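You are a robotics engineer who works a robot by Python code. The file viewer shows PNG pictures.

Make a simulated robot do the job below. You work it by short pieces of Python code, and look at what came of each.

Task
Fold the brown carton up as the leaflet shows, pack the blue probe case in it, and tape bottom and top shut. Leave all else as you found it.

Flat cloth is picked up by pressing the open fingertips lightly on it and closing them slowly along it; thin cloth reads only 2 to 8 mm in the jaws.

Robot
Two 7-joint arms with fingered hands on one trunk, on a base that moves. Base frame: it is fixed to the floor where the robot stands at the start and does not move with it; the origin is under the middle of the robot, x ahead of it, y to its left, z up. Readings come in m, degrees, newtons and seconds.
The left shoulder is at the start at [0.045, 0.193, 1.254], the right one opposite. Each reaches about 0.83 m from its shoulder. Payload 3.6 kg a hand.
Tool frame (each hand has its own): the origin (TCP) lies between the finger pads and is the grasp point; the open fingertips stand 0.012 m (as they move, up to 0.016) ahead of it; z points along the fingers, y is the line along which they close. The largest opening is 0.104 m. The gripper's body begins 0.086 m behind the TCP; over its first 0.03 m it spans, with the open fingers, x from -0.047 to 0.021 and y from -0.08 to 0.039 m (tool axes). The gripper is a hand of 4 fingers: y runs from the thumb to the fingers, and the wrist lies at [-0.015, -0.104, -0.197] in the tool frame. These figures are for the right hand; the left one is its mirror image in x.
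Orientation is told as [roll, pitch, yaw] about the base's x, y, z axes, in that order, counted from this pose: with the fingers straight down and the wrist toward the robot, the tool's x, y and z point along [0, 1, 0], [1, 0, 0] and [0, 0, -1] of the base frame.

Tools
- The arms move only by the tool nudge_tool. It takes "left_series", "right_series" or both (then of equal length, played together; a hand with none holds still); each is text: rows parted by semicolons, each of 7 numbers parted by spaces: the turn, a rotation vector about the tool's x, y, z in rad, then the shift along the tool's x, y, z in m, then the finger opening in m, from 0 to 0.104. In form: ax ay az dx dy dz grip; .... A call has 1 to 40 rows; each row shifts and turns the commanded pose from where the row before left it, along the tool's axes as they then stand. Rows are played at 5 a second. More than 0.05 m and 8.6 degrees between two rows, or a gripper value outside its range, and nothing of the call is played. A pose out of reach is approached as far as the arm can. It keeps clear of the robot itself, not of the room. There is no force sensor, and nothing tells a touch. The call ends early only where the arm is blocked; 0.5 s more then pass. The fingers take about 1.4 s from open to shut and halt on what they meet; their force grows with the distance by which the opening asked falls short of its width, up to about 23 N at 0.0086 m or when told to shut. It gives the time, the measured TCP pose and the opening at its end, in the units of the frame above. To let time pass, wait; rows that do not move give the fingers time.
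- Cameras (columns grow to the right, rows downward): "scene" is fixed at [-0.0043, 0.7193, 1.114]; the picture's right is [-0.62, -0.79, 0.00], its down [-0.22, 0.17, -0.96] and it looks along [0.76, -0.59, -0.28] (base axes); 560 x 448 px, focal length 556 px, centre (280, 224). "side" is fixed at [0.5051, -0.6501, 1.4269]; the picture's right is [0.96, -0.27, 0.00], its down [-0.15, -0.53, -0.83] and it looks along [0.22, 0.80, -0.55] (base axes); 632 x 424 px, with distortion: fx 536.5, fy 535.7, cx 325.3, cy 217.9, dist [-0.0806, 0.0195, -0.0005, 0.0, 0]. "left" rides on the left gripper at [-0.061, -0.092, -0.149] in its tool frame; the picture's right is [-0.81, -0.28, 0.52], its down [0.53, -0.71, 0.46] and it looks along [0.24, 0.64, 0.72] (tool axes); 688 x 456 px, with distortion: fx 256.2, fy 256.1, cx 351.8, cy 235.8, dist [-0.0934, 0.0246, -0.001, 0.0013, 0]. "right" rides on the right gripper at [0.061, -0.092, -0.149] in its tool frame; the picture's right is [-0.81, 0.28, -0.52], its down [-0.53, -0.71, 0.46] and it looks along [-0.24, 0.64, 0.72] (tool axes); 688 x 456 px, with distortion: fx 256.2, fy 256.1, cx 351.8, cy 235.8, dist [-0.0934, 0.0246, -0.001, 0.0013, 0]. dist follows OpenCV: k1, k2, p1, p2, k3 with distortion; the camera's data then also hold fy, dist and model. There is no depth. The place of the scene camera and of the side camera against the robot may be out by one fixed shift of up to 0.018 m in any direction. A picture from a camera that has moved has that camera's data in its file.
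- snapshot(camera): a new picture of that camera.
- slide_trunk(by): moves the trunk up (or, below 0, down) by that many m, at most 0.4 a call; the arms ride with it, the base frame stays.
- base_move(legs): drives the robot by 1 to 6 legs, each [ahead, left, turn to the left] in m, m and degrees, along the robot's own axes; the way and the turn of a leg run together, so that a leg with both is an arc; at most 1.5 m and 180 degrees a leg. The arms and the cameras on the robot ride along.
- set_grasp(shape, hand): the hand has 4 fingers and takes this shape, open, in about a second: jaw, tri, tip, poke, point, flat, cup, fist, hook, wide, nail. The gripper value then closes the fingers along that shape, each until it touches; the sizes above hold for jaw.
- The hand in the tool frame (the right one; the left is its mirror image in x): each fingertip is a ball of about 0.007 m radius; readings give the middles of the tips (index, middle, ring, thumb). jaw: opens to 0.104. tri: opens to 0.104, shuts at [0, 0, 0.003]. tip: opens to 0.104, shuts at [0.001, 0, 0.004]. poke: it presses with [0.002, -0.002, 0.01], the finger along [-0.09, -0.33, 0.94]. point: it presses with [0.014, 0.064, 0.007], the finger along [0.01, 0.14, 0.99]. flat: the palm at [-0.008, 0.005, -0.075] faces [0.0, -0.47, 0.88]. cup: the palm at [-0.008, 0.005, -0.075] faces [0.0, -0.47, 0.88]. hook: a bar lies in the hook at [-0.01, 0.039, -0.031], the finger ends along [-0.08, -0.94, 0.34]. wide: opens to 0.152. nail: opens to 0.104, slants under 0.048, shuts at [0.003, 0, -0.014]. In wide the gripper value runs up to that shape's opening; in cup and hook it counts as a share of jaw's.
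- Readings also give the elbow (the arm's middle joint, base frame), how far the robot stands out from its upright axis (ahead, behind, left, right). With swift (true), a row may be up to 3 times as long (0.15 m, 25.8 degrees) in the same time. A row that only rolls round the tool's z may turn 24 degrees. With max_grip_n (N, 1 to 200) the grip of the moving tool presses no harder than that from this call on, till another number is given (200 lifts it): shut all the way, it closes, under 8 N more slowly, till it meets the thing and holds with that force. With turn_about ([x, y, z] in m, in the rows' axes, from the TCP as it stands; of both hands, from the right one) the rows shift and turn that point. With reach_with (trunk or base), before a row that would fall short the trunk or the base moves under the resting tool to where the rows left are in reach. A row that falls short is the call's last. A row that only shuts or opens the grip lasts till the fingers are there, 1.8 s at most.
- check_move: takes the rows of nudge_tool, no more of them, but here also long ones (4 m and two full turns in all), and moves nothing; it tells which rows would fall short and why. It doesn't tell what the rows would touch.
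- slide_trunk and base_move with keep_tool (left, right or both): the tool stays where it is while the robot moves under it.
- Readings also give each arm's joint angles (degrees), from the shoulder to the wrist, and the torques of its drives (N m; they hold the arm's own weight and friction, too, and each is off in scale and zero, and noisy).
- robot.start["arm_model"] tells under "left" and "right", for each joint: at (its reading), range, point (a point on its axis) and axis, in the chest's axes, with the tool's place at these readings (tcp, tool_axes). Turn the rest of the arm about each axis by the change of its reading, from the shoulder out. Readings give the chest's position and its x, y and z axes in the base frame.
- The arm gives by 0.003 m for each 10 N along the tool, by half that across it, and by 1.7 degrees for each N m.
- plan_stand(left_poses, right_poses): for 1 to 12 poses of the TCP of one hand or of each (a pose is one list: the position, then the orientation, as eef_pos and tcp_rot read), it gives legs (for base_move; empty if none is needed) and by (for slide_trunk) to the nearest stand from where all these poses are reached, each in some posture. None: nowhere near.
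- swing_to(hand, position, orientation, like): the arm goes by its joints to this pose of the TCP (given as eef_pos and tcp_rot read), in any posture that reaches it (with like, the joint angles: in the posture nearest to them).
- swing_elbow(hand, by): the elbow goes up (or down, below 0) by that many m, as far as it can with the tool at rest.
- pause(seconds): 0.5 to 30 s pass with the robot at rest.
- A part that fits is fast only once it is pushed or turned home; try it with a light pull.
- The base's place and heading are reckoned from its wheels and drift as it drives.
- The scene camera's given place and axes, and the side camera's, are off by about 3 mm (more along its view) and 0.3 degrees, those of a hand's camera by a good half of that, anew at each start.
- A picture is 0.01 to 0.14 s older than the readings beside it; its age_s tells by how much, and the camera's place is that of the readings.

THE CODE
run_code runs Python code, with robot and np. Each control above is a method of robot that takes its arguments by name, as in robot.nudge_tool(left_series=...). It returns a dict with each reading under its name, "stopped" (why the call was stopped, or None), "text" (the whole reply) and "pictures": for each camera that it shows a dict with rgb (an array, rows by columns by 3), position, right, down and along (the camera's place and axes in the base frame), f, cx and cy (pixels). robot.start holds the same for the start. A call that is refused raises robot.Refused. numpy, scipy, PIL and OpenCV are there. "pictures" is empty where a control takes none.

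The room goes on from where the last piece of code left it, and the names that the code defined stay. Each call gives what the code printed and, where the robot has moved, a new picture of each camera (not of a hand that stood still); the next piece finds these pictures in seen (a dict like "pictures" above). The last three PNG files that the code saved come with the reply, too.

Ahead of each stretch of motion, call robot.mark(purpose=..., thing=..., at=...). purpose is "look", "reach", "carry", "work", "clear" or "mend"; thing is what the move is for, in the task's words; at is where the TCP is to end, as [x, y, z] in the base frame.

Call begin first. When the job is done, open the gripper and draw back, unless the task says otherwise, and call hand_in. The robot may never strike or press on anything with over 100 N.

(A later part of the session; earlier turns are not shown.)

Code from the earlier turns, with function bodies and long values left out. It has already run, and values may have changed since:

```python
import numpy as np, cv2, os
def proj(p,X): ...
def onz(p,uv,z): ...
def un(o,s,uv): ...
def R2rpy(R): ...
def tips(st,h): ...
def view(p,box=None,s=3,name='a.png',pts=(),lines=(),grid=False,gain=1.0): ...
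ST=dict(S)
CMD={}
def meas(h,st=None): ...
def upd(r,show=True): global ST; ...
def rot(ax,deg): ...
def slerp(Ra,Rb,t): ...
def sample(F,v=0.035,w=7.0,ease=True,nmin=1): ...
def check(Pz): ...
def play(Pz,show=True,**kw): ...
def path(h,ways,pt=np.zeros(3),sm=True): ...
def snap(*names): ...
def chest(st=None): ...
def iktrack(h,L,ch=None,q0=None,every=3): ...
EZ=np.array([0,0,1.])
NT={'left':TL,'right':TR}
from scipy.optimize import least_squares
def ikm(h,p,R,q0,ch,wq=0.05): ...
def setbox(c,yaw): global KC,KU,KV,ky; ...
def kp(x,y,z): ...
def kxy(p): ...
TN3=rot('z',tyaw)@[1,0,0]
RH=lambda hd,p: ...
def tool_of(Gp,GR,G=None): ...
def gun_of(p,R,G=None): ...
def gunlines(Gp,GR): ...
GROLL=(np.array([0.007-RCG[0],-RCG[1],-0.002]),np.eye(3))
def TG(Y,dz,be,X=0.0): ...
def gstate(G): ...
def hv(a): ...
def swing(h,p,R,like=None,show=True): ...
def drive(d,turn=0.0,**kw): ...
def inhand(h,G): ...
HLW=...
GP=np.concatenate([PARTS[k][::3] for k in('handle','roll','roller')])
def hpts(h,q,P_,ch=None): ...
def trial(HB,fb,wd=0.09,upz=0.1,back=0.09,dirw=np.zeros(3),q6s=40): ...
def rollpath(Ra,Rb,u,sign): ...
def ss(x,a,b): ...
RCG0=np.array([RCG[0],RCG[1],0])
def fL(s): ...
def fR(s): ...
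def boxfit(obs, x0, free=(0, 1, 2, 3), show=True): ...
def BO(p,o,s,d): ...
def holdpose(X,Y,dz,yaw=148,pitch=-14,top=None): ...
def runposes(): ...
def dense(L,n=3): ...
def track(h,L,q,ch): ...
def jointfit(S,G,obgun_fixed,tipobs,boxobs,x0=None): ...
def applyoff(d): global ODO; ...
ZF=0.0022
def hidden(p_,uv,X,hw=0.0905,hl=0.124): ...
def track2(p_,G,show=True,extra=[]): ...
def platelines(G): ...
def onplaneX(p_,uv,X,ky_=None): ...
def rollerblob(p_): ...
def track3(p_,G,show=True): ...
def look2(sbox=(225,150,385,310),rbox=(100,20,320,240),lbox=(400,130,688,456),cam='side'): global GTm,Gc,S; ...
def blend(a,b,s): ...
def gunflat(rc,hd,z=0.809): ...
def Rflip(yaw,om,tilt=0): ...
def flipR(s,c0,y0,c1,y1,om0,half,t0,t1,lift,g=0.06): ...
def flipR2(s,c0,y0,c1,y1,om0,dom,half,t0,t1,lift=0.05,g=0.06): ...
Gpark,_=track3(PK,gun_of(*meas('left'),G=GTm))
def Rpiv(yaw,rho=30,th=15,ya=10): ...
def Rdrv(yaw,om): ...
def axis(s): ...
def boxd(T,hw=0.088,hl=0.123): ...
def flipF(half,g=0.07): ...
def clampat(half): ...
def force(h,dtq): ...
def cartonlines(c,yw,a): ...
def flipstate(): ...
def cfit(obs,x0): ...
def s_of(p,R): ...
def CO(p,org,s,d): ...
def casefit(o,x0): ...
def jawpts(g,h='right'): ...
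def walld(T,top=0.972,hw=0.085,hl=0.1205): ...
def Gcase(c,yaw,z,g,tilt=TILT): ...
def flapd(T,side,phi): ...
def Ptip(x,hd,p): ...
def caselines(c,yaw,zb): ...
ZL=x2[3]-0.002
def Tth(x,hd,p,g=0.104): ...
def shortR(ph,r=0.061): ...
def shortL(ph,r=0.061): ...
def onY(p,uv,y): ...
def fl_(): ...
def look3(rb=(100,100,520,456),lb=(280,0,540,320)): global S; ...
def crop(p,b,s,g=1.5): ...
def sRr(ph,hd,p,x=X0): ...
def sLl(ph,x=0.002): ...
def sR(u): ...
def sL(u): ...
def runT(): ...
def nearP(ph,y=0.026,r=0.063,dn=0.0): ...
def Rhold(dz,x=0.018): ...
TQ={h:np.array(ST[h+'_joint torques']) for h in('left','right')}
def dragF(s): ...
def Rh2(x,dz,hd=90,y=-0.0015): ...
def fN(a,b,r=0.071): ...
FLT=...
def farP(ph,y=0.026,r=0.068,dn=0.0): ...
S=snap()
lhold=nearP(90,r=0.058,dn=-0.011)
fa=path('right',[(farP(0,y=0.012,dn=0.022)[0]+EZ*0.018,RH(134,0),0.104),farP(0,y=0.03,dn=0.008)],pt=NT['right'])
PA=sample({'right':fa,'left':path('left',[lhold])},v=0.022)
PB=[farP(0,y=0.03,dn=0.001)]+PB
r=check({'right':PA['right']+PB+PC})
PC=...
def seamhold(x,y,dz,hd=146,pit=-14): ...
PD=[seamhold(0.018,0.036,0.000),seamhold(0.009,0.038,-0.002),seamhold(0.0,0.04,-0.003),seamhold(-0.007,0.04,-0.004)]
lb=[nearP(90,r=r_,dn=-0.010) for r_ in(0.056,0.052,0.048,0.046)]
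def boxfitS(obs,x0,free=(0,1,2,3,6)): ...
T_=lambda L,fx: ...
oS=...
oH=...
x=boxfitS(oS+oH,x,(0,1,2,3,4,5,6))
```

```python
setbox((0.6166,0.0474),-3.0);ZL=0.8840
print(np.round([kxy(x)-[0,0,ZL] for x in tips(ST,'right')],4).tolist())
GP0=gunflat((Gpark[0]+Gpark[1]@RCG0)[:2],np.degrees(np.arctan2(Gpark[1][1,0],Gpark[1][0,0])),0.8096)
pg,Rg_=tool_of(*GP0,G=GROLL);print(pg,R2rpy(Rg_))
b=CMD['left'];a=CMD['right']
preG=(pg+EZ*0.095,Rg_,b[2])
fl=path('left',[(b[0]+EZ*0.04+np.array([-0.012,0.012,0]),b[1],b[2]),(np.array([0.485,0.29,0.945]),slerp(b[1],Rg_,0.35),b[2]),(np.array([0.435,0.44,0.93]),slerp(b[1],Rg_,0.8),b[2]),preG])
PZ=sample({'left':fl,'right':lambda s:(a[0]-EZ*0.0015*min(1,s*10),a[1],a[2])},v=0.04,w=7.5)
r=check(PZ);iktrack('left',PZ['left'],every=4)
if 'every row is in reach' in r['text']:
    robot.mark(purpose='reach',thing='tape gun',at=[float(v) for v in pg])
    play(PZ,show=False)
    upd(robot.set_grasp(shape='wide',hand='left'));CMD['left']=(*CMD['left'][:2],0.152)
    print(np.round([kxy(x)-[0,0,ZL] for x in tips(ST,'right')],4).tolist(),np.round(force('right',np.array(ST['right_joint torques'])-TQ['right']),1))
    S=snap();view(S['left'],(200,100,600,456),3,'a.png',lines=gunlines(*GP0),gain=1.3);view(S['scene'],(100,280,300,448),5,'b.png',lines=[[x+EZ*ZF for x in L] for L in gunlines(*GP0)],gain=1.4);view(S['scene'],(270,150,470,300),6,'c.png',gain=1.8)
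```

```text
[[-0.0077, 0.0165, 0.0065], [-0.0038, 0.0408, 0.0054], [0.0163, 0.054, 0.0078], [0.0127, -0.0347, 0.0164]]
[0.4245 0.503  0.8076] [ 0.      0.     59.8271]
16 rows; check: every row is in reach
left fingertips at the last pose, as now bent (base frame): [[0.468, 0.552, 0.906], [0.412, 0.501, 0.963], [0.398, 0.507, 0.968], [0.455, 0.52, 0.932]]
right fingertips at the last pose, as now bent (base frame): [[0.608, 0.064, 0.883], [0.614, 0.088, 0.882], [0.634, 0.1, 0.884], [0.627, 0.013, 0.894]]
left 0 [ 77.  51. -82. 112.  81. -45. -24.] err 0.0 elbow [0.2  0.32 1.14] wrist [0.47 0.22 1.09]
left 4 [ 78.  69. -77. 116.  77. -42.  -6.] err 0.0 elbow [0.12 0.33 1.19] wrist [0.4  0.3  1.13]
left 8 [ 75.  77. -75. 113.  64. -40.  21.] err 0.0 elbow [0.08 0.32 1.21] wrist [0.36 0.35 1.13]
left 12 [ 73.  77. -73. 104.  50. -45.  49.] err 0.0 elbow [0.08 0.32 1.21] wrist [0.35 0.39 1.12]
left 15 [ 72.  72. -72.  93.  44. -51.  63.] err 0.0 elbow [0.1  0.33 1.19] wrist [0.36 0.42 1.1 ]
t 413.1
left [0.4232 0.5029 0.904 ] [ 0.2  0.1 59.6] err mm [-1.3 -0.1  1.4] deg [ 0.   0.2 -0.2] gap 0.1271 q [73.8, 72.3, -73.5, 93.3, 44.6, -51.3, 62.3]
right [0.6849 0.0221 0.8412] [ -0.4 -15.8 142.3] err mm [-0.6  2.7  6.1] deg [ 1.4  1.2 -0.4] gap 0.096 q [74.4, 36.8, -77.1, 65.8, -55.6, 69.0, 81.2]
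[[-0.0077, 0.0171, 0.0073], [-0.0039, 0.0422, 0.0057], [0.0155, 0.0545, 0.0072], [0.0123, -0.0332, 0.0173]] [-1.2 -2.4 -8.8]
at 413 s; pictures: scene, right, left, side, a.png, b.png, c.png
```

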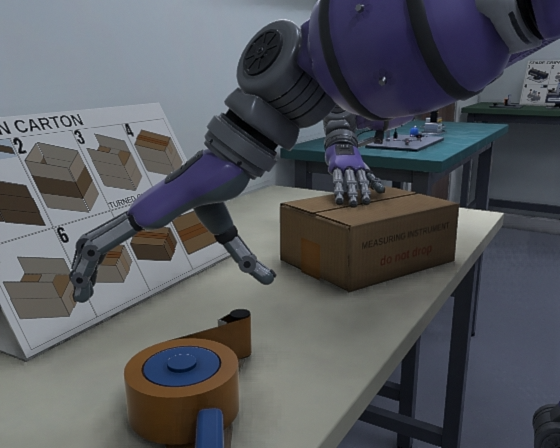

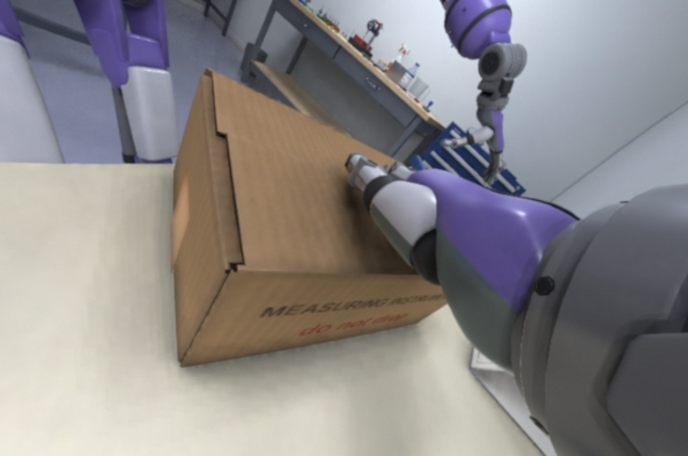

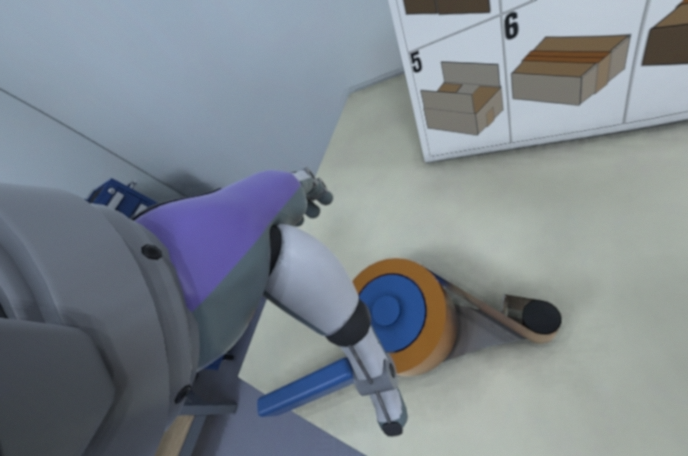

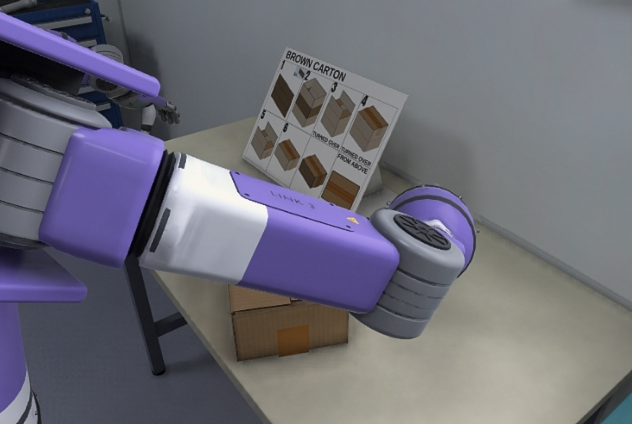

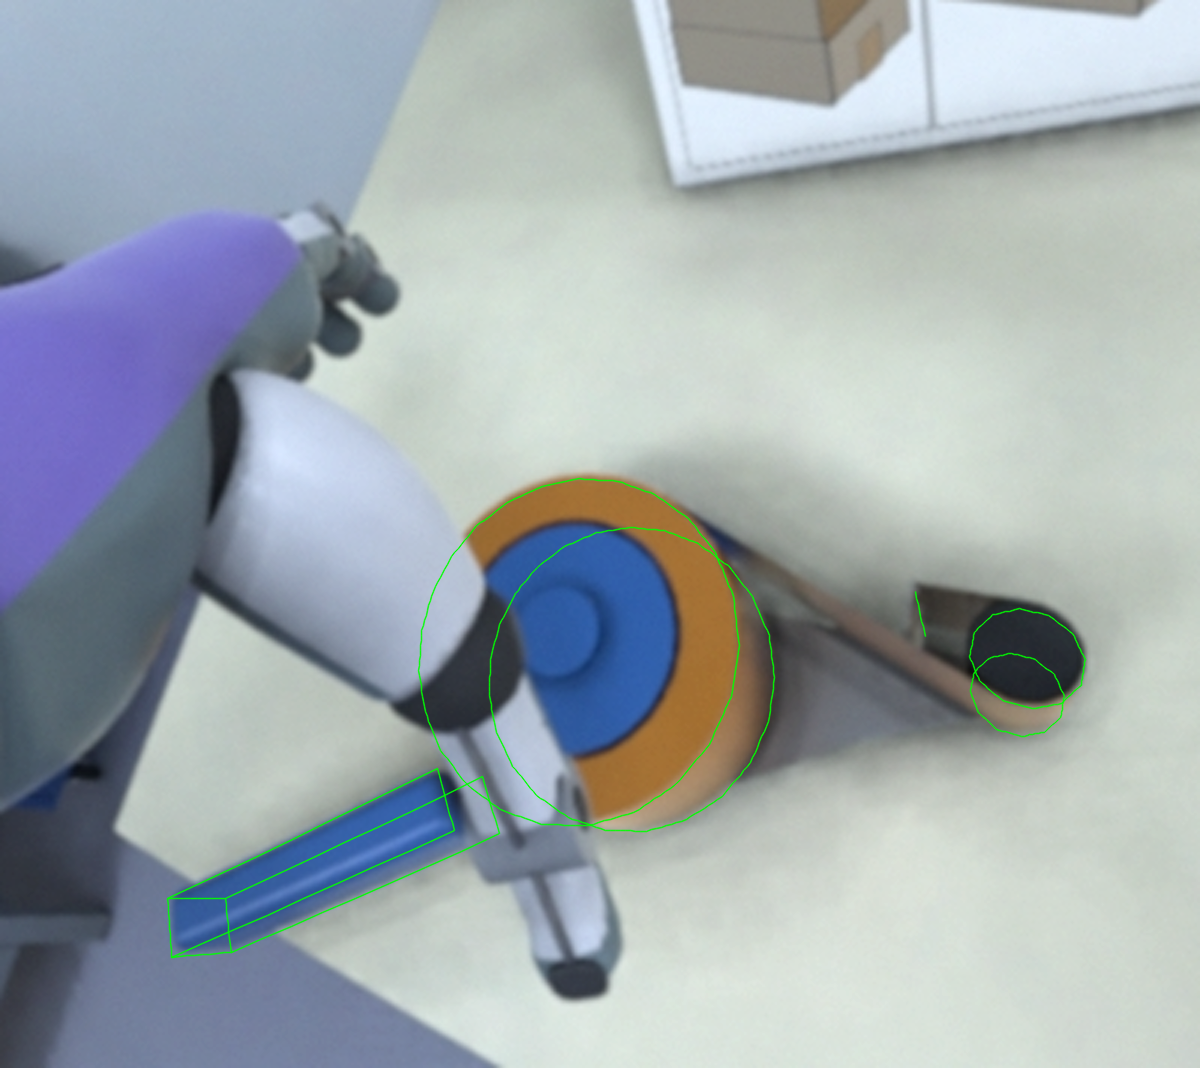

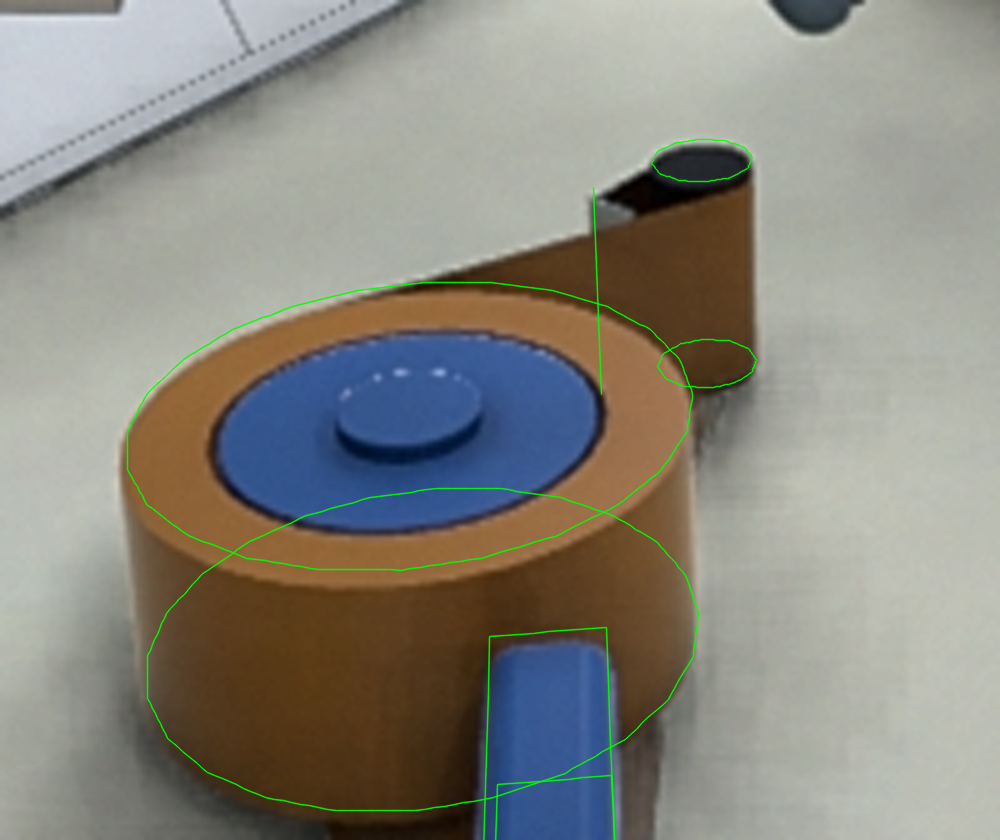

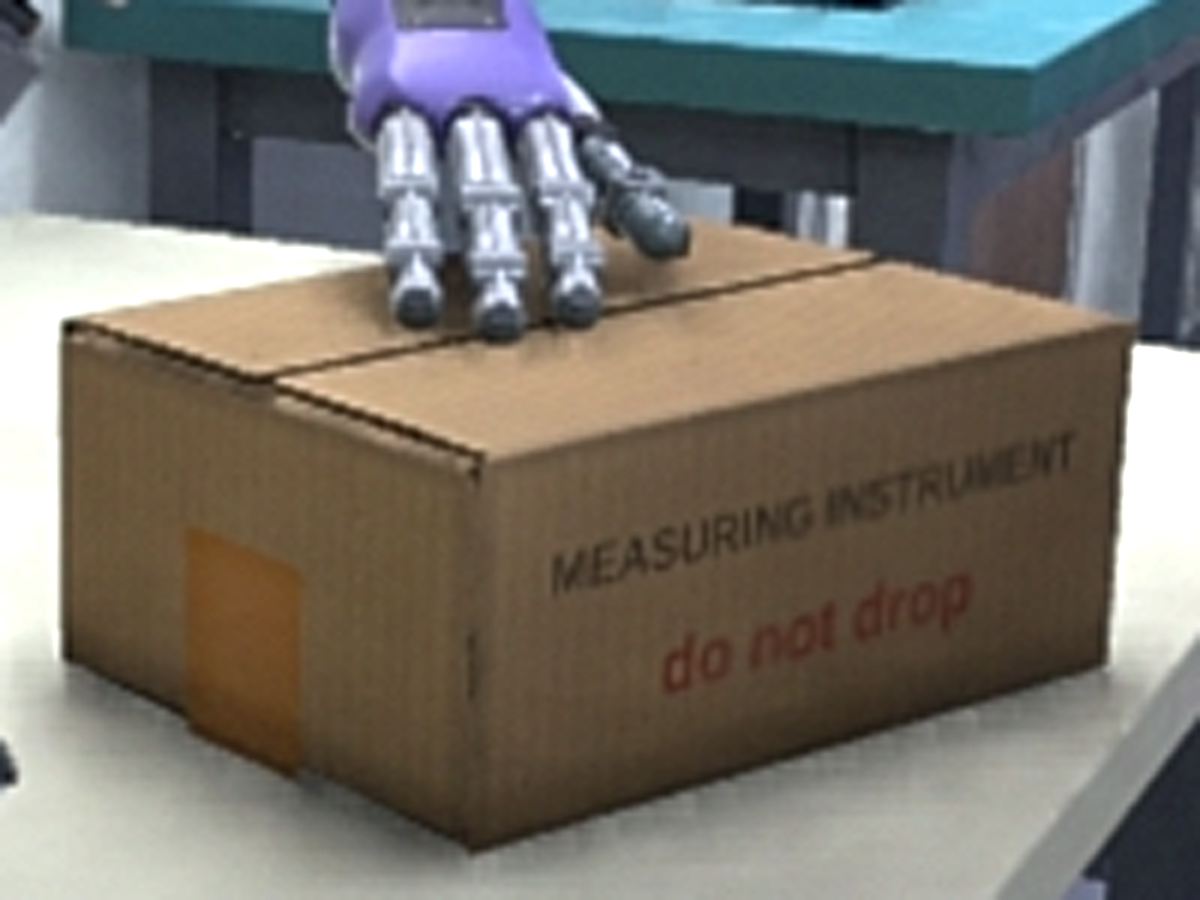

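```python
Gt,_=track3(S['left'],GP0);rc=Gt[0]+Gt[1]@RCG0;print(np.round(rc,4),np.round(GP0[0]+GP0[1]@RCG0,4),np.degrees(np.arctan2(Gt[1][1,0],Gt[1][0,0])))
pg2=pg+np.array([0.001,0.0003,-0.0008])
PD=sample({'left':path('left',[(pg2+EZ*0.04,Rg_,0.140),(pg2,Rg_,0.136)])},v=0.022)
PD['left']+=[(pg2,Rg_,0.0)]*3
play(PD,max_grip_n=200);print(np.round(ST['left_fingertips'],4).tolist())
S=snap();Gc,GTm=track3(S['left'],GP0);GT=gstate(Gc)
view(S['left'],(200,100,688,456),2,'a.png',lines=gunlines(*Gc),gain=1.3);view(S['scene'],(80,240,300,448),5,'b.png',gain=1.4)
```

```text
track 41 23 res 0.21 roller in hand [-98.9 -58.7  93.8] roll [ 5.3  1.9 95.1] [ 0.4 -0.5 -0.3] | roller k [-156.6  347.2  -74. ] axis [-0.01 -1.  ] beta 90.6
[0.4192 0.5072 0.809 ] [0.4185 0.5065 0.8096] 149.92714326035065
t 417.9
left [0.4267 0.5036 0.8094] [ 0.2  0.  59.6] err mm [1.2 0.3 2.6] deg [ 0.1  0.2 -0.2] gap 0.115 q [65.0, 63.7, -74.5, 80.7, 35.6, -41.1, 67.9]
right [0.6847 0.022  0.8413] [ -0.4 -15.7 142.3] err mm [-0.8  2.6  6.2] deg [ 1.3  1.1 -0.4] gap 0.0001 q [74.4, 36.8, -77.2, 65.8, -55.6, 69.0, 81.2]
[[-0.0062, 0.0643, -0.0011], [0.0115, 0.0644, 0.0], [0.0273, 0.0617, 0.0001], [0.0006, -0.0617, 0.0004]]
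track 57 22 res 0.34 roller in hand [-96.7 -60.4  -1.4] roll [ 8.2 -1.2  0.9] [ 0.9 -0.7 -1.1] | roller k [-155.4  347.5  -73.5] axis [-0.018 -1.   ] beta 91.1
roller k [-0.1554  0.3475  0.8105] beta 91.1 axis [-0.018 -1.   ] roll in hand [ 0.0082 -0.0012  0.0009] [ 0.9 -0.7 -1.1]
 tips r [0.067  0.0657 0.0657 0.0609] ang [103.  88.  74. -96.] z [-0.0028 -0.002  -0.002   0.0006]
at 418 s; pictures: scene, right, left, side, a.png, b.png
```

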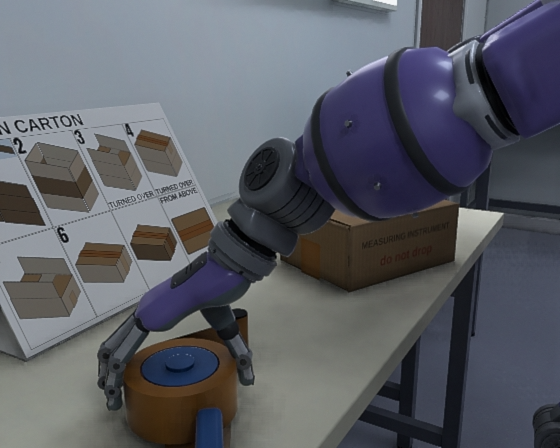

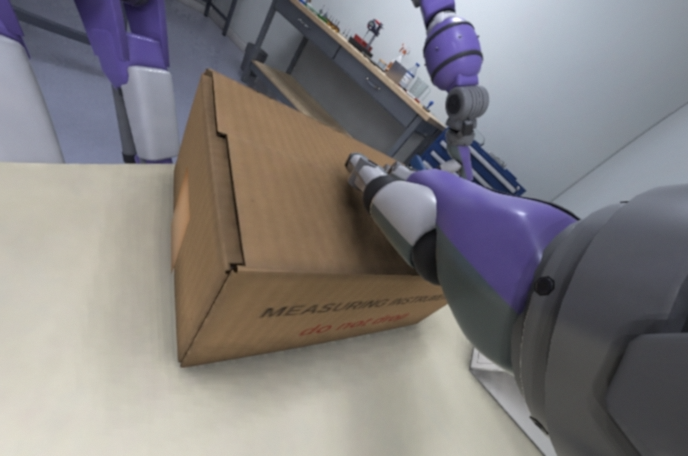

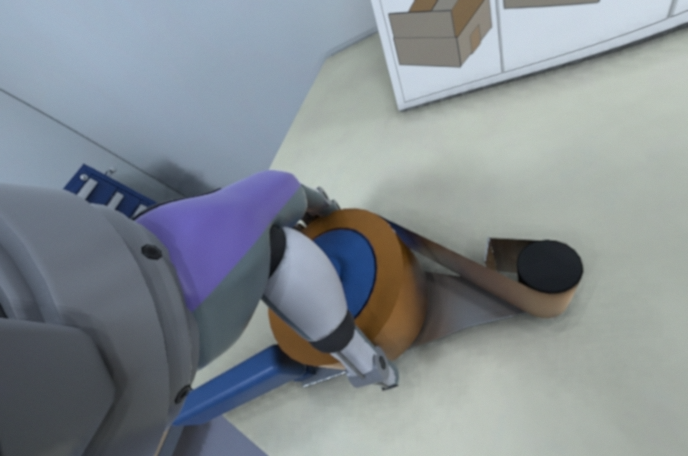

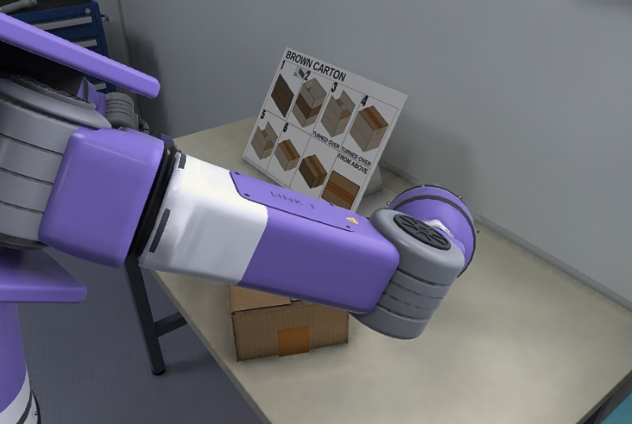

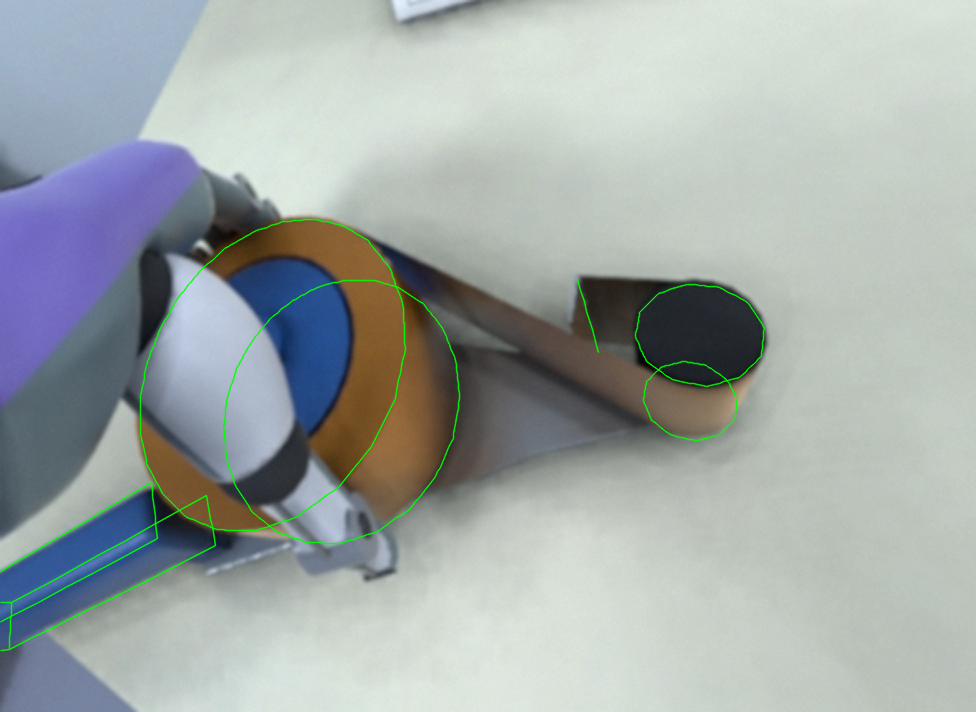

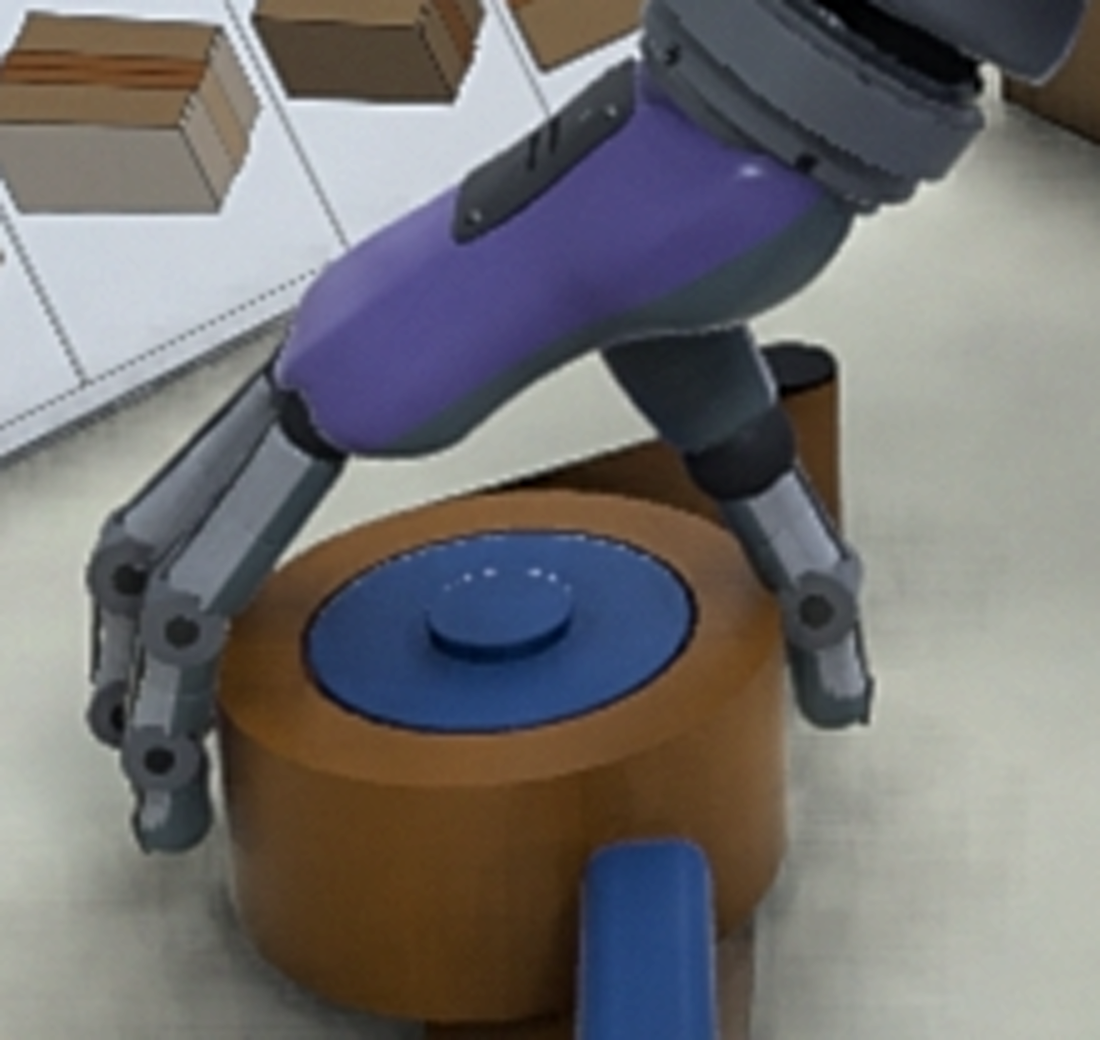

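```python
play({'left':[(pg2,Rg_,0.0)]*6});print(np.round(ST['left_fingertips'],4).tolist())
S=snap();Gc,GTm=track3(S['left'],GP0);GT=gstate(Gc)
view(S['scene'],(80,240,300,448),5,'b.png',gain=1.4)
```

```text
t 419.3
left [0.4268 0.5038 0.8094] [ 0.2  0.  59.6] err mm [1.3 0.5 2.6] deg [ 0.1  0.2 -0.2] gap 0.1161 q [65.0, 63.7, -74.5, 80.7, 35.7, -41.0, 67.8]
right [0.6848 0.022  0.8412] [ -0.4 -15.7 142.3] err mm [-0.7  2.6  6.1] deg [ 1.3  1.1 -0.4] gap 0.0001 q [74.4, 36.8, -77.1, 65.8, -55.6, 69.0, 81.2]
[[-0.0062, 0.0643, -0.0011], [0.0115, 0.0644, 0.0], [0.0274, 0.061, 0.0001], [0.0002, -0.0611, -0.0008]]
track 56 21 res 0.36 roller in hand [-96.9 -60.3  -0.8] roll [ 8.1 -1.3  0.8] [ 0.6 -0.5 -1.2] | roller k [-155.1  347.7  -74.2] axis [-0.011 -1.   ] beta 90.7
roller k [-0.1551  0.3477  0.8098] beta 90.7 axis [-0.011 -1.   ] roll in hand [ 0.0081 -0.0013  0.0008] [ 0.6 -0.5 -1.2]
 tips r [0.0671 0.0658 0.0652 0.0603] ang [103.  88.  74. -96.] z [-0.0024 -0.0014 -0.0015 -0.0009]
at 419 s; pictures: scene, side, b.png
```

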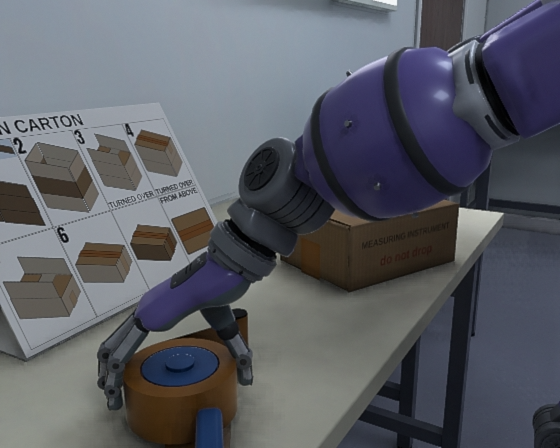

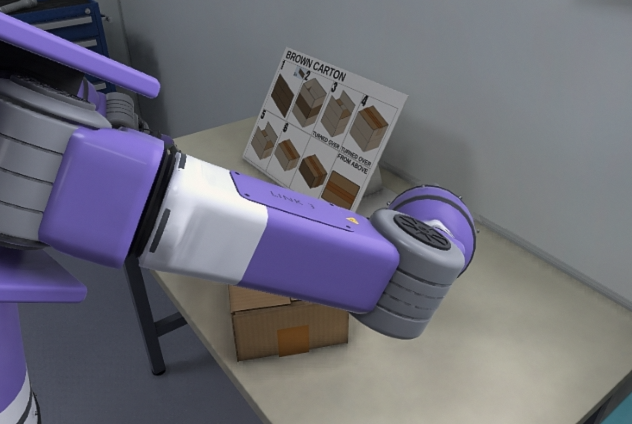

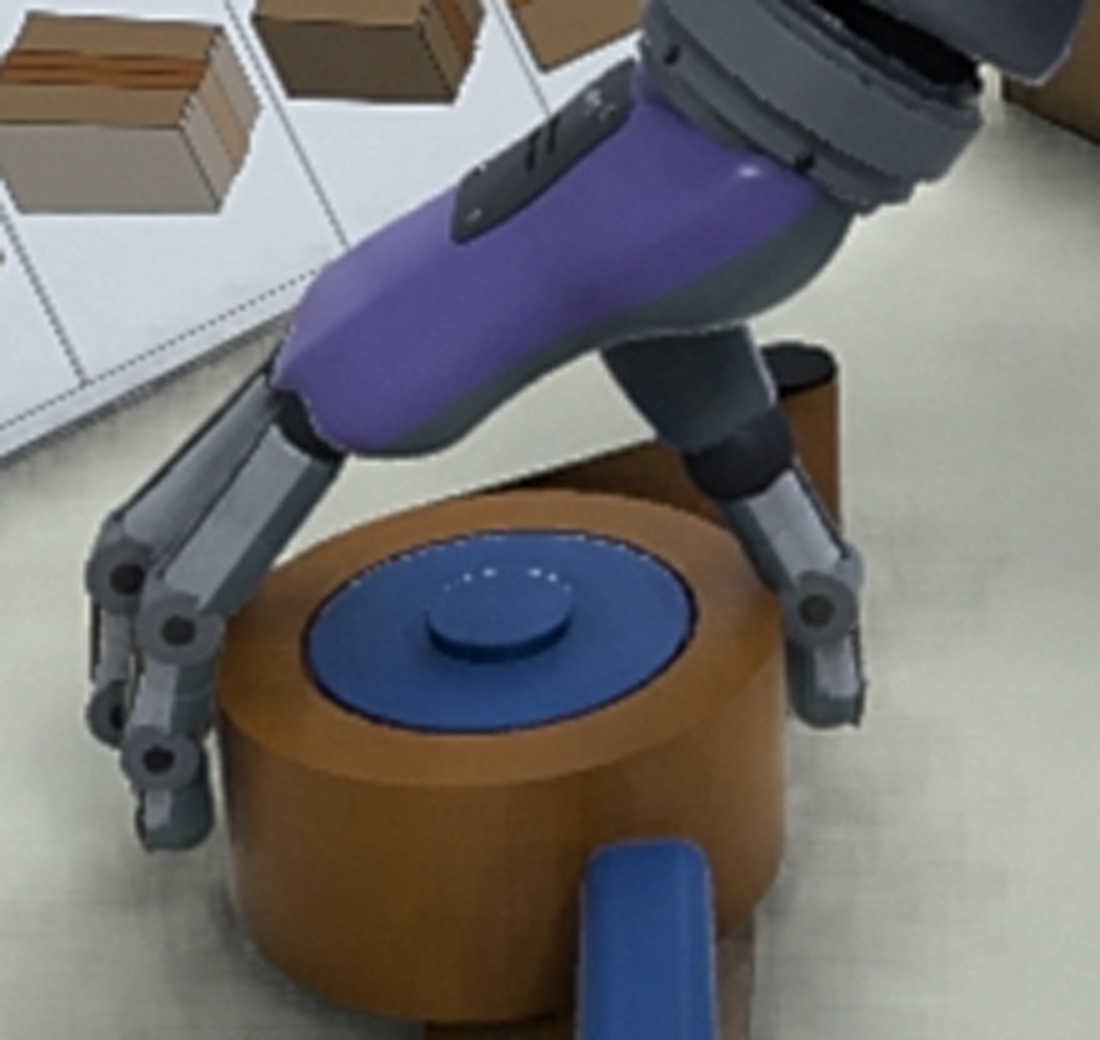

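```python
pg3=pg2+EZ*0.0065+np.array([-0.0005,-0.0012,0])
robot.mark(purpose='mend',thing='tape gun',at=[float(v) for v in pg3])
play({'left':[(pg2,Rg_,0.126),(pg3,Rg_,0.126)]+[(pg3,Rg_,0.0)]*5});print(np.round(ST['left_fingertips'],4).tolist())
S=snap();Gc,GTm=track3(S['left'],GP0);GT=gstate(Gc)
view(S['scene'],(80,240,300,448),5,'b.png',gain=1.4)
```

```text
t 422.4
left [0.4239 0.5022 0.8165] [ 0.2  0.3 59.6] err mm [-1.1  0.1  3.2] deg [-0.2  0.3 -0.2] gap 0.0999 q [65.4, 64.6, -74.3, 82.1, 36.6, -41.9, 67.2]
right [0.6847 0.0216 0.8415] [ -0.3 -16.1 142.3] err mm [-0.8  2.2  6.4] deg [ 1.5  1.5 -0.3] gap 0.0001 q [74.3, 36.8, -77.1, 65.7, -55.4, 69.1, 81.0]
[[-0.0071, 0.0615, 0.0001], [0.0107, 0.061, 0.0025], [0.0278, 0.0578, -0.0004], [-0.0015, -0.0564, 0.0025]]
track 57 22 res 0.31 roller in hand [-99.1 -54.3   6.9] roll [6.8 3.1 8.5] [ 0.6 -0.6 -2. ] | roller k [-153.3  350.3  -74.4] axis [-0.017 -1.   ] beta 90.8
roller k [-0.1533  0.3503  0.8096] beta 90.8 axis [-0.017 -1.   ] roll in hand [0.0068 0.0031 0.0085] [ 0.6 -0.6 -2. ]
 tips r [0.06   0.058  0.0585 0.0602] ang [106.  88.  71. -96.] z [-0.0089 -0.0067 -0.0097 -0.0053]
at 422 s; pictures: scene, left, side, b.png
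```

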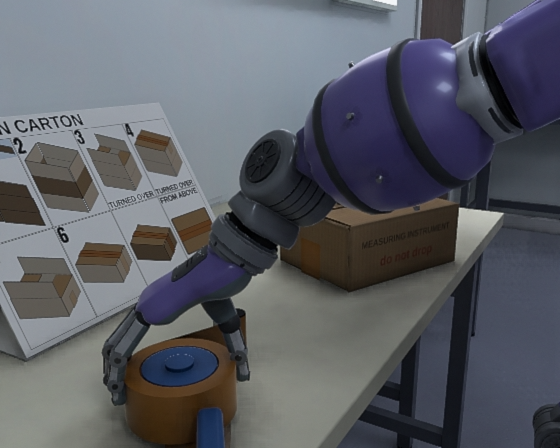

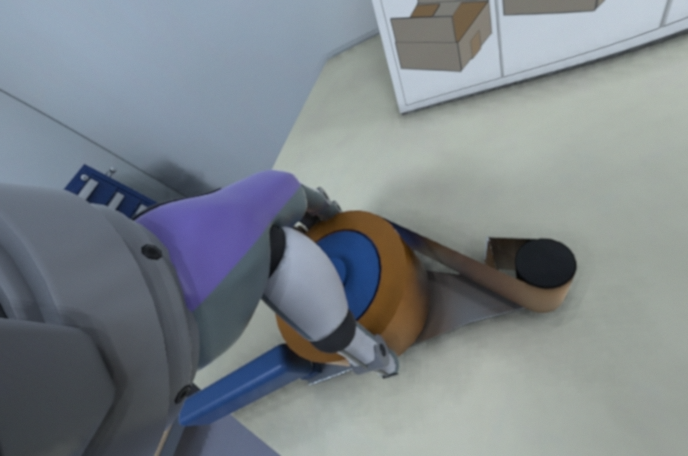

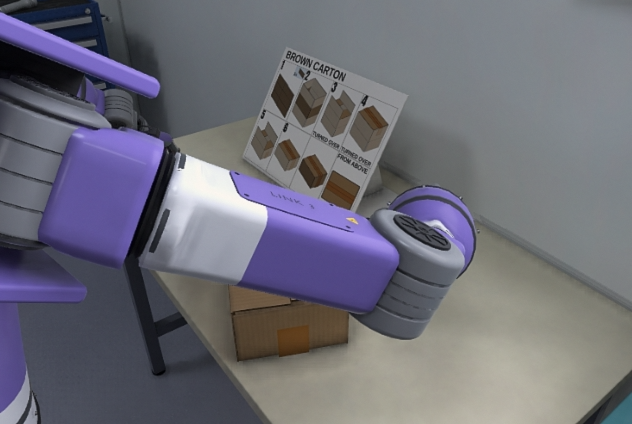

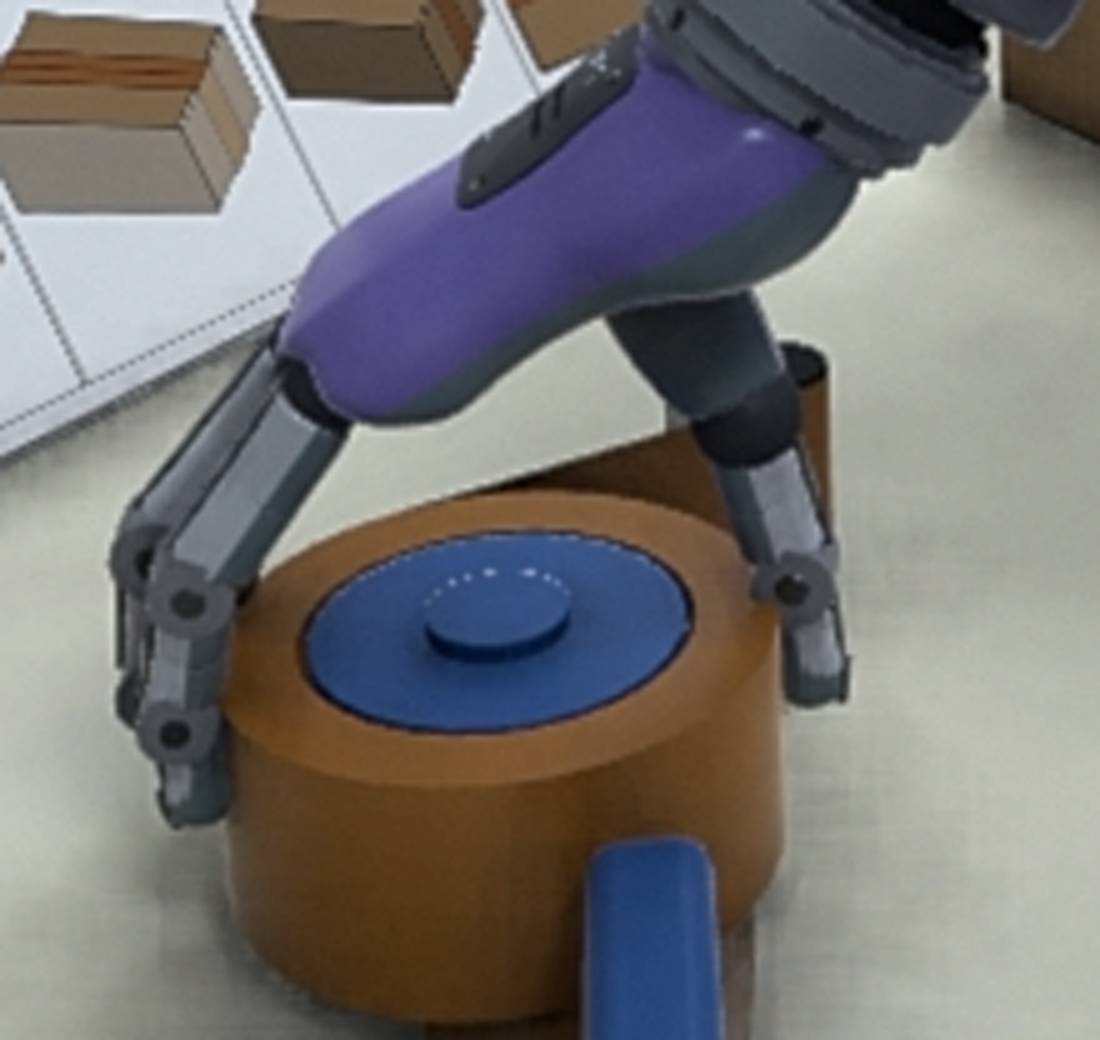

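```python
GinT=GTm
GPF=np.concatenate([GP[::4],[[hh,pp,zz] for hh in np.arange(0.17,0.294,0.02) for pp in(0.026,0.046) for zz in(-0.015,0.015)],[[0.0114,0.025,z] for z in(-0.026,0.026)],[[0.16,0.0,0.03],[0.0,0.0,0.03],[0.08,0.0,0.03],[0.1,0.09,0.03]]])
FLT[3]=[0.0417,0.0553,-0.0471];FLT[2]=[-0.033,0.098,-0.024]
b=CMD['left'];wE=TG(0.14,0.075,52,X=-0.075)
ways=[(b[0]+EZ*0.07,b[1],0.0),(np.array([0.46,0.42,0.985]),slerp(b[1],wE[1],0.5),0.0),wE,TG(0.0,0.065,30,X=-0.045),TG(-0.12,0.055,15,X=-0.012),TG(-0.148,0.025,12)]
PT_=sample({'left':path('left',ways)},v=0.03,w=7)
TRh=CMD['right'][0]+FLT@CMD['right'][1].T
m=[]
for p,R,g in PT_['left']:
    G=gun_of(p,R);X=G[0]+GPF@G[1].T;T=p+HLW@R.T
    m.append([X[:,2].min(),boxd(X),boxd(T),np.linalg.norm(np.concatenate([X,T])[:,None]-TRh[None],axis=2).min(),-(X@TN3).max()])
print(len(m),np.round(np.min(m[1:],0),3),np.argmin(m[1:],0))
print(ST['left_elbow'])
qh,e,pts=ikm('left',b[0],b[1],np.array([102,61,-122,84,44,-41,77.]),chest());print(np.round(qh),np.round(pts[3],3))
for q0 in(ST['left_joint angles'],qh):
    Q,em=track('left',PT_['left']+dense(runT(),2),np.array(q0,float),chest());print(round(em,1),np.round(np.abs(np.diff(Q,axis=0)).max(0)));print(np.round(Q[list(range(0,len(m),5))+[len(m)-1,len(m)+6,len(m)+14,len(m)+20,len(m)+24,-1]]).astype(int).tolist())
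check(PT_)
```

```text
34 [ 0.818  0.024  0.079  0.044 -0.679] [ 0 32 32 27 18]
[0.1239, 0.3235, 1.1494]
[  96.   63. -119.   82.   36.  -33.   87.] [0.156 0.339 1.2  ]
0.0 [ 4.  5.  2.  8. 17.  7. 12.]
[[66, 66, -74, 84, 37, -43, 67], [59, 81, -69, 108, 6, -33, 87], [46, 85, -67, 112, -71, -34, 141], [46, 78, -70, 108, -113, -51, 155], [53, 68, -72, 107, -142, -56, 153], [49, 59, -71, 123, -146, -31, 128], [36, 35, -66, 130, -155, 2, 107], [32, 24, -69, 123, -162, 8, 101], [35, 27, -75, 110, -162, -8, 101], [49, 46, -74, 107, -150, -37, 132], [58, 47, -75, 75, -148, -66, 164], [54, 38, -77, 62, -150, -74, 161], [57, 43, -79, 69, -158, -66, 151]]
0.0 [ 4.  6.  3.  8. 15.  6. 15.]
[[98, 64, -119, 84, 38, -34, 85], [98, 81, -112, 108, 0, -33, 99], [88, 85, -111, 112, -70, -38, 143], [85, 78, -114, 108, -106, -58, 152], [86, 67, -114, 107, -127, -66, 142], [82, 59, -110, 123, -122, -44, 108], [71, 38, -103, 130, -81, -29, 45], [70, 25, -107, 123, -69, -34, 28], [68, 25, -113, 110, -92, -36, 49], [84, 42, -120, 107, -114, -58, 107], [85, 44, -122, 75, -118, -82, 149], [76, 35, -121, 62, -118, -88, 148], [82, 39, -124, 69, -125, -79, 134]]
34 rows; check: every row is in reach
left fingertips at the last pose, as now bent (base frame): [[0.591, -0.2, 1.021], [0.594, -0.196, 1.038], [0.592, -0.19, 1.055], [0.601, -0.083, 1.006]]
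at 422 s; pictures: scene, side
```

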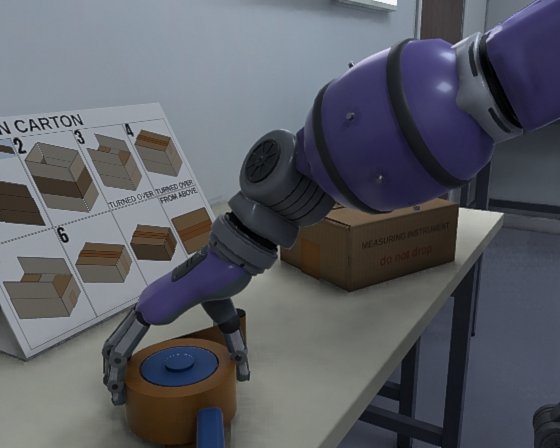

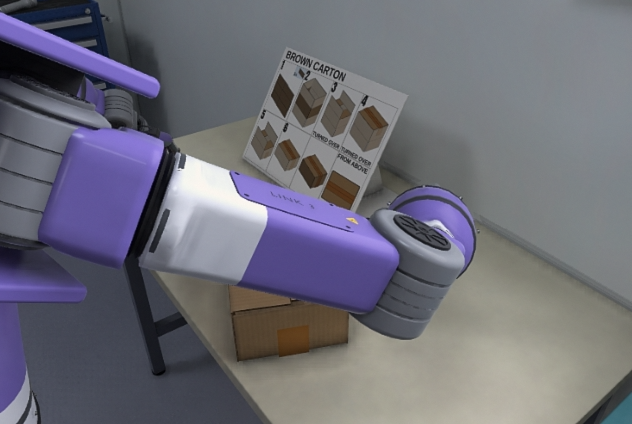

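```python
robot.mark(purpose='carry',thing='tape gun',at=[float(v) for v in TG(-0.144,-0.05,11)[0]])
play(sample({'left':path('left',[ways[0]])},v=0.018),show=False)
r=upd(robot.swing_elbow(hand='left',by=0.062));print(ST['left_elbow'],r['stopped'])
S=snap();Gc,GTm=track3(S['left'],gun_of(*meas('left')));GT=gstate(Gc)
print(np.round([kxy(x)-[0,0,ZL] for x in tips(ST,'right')],4).tolist())
view(S['scene'],(60,150,480,448),3,'b.png',gain=1.4)
```

```text
t 425.6
left [0.4243 0.5016 0.8844] [ 0.1  0.1 59.7] err mm [-0.7 -0.5  1.1] deg [-0.   0.1 -0.1] gap 0.1002 q [110.2, 68.6, -124.1, 91.5, 44.9, -39.3, 78.7]
right [0.684  0.0201 0.8396] [ -0.4 -15.7 142.4] err mm [-1.5  0.7  4.5] deg [ 1.3  1.1 -0.3] gap 0.0957 q [74.3, 36.7, -77.2, 65.6, -55.7, 69.1, 81.0]
[0.1286, 0.3425, 1.2389] None
track 57 22 res 0.29 roller in hand [-99.2 -55.6   3.6] roll [5.9 3.1 8.8] [ 0.4 -2.6 -1.3] | roller k [-153.2  348.6   -3.3] axis [-0.027 -0.999] beta 95.8
roller k [-0.1532  0.3486  0.8807] beta 95.8 axis [-0.027 -0.999] roll in hand [0.0059 0.0031 0.0088] [ 0.4 -2.6 -1.3]
 tips r [0.0599 0.0576 0.058  0.0591] ang [104.  87.  71. -94.] z [-0.0085 -0.005  -0.0105 -0.0064]
[[-0.0087, 0.0153, 0.005], [-0.0053, 0.0401, 0.0049], [0.0151, 0.0525, 0.0048], [0.0115, -0.0353, 0.0156]]
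at 426 s; pictures: scene, right, left, side, b.png
```

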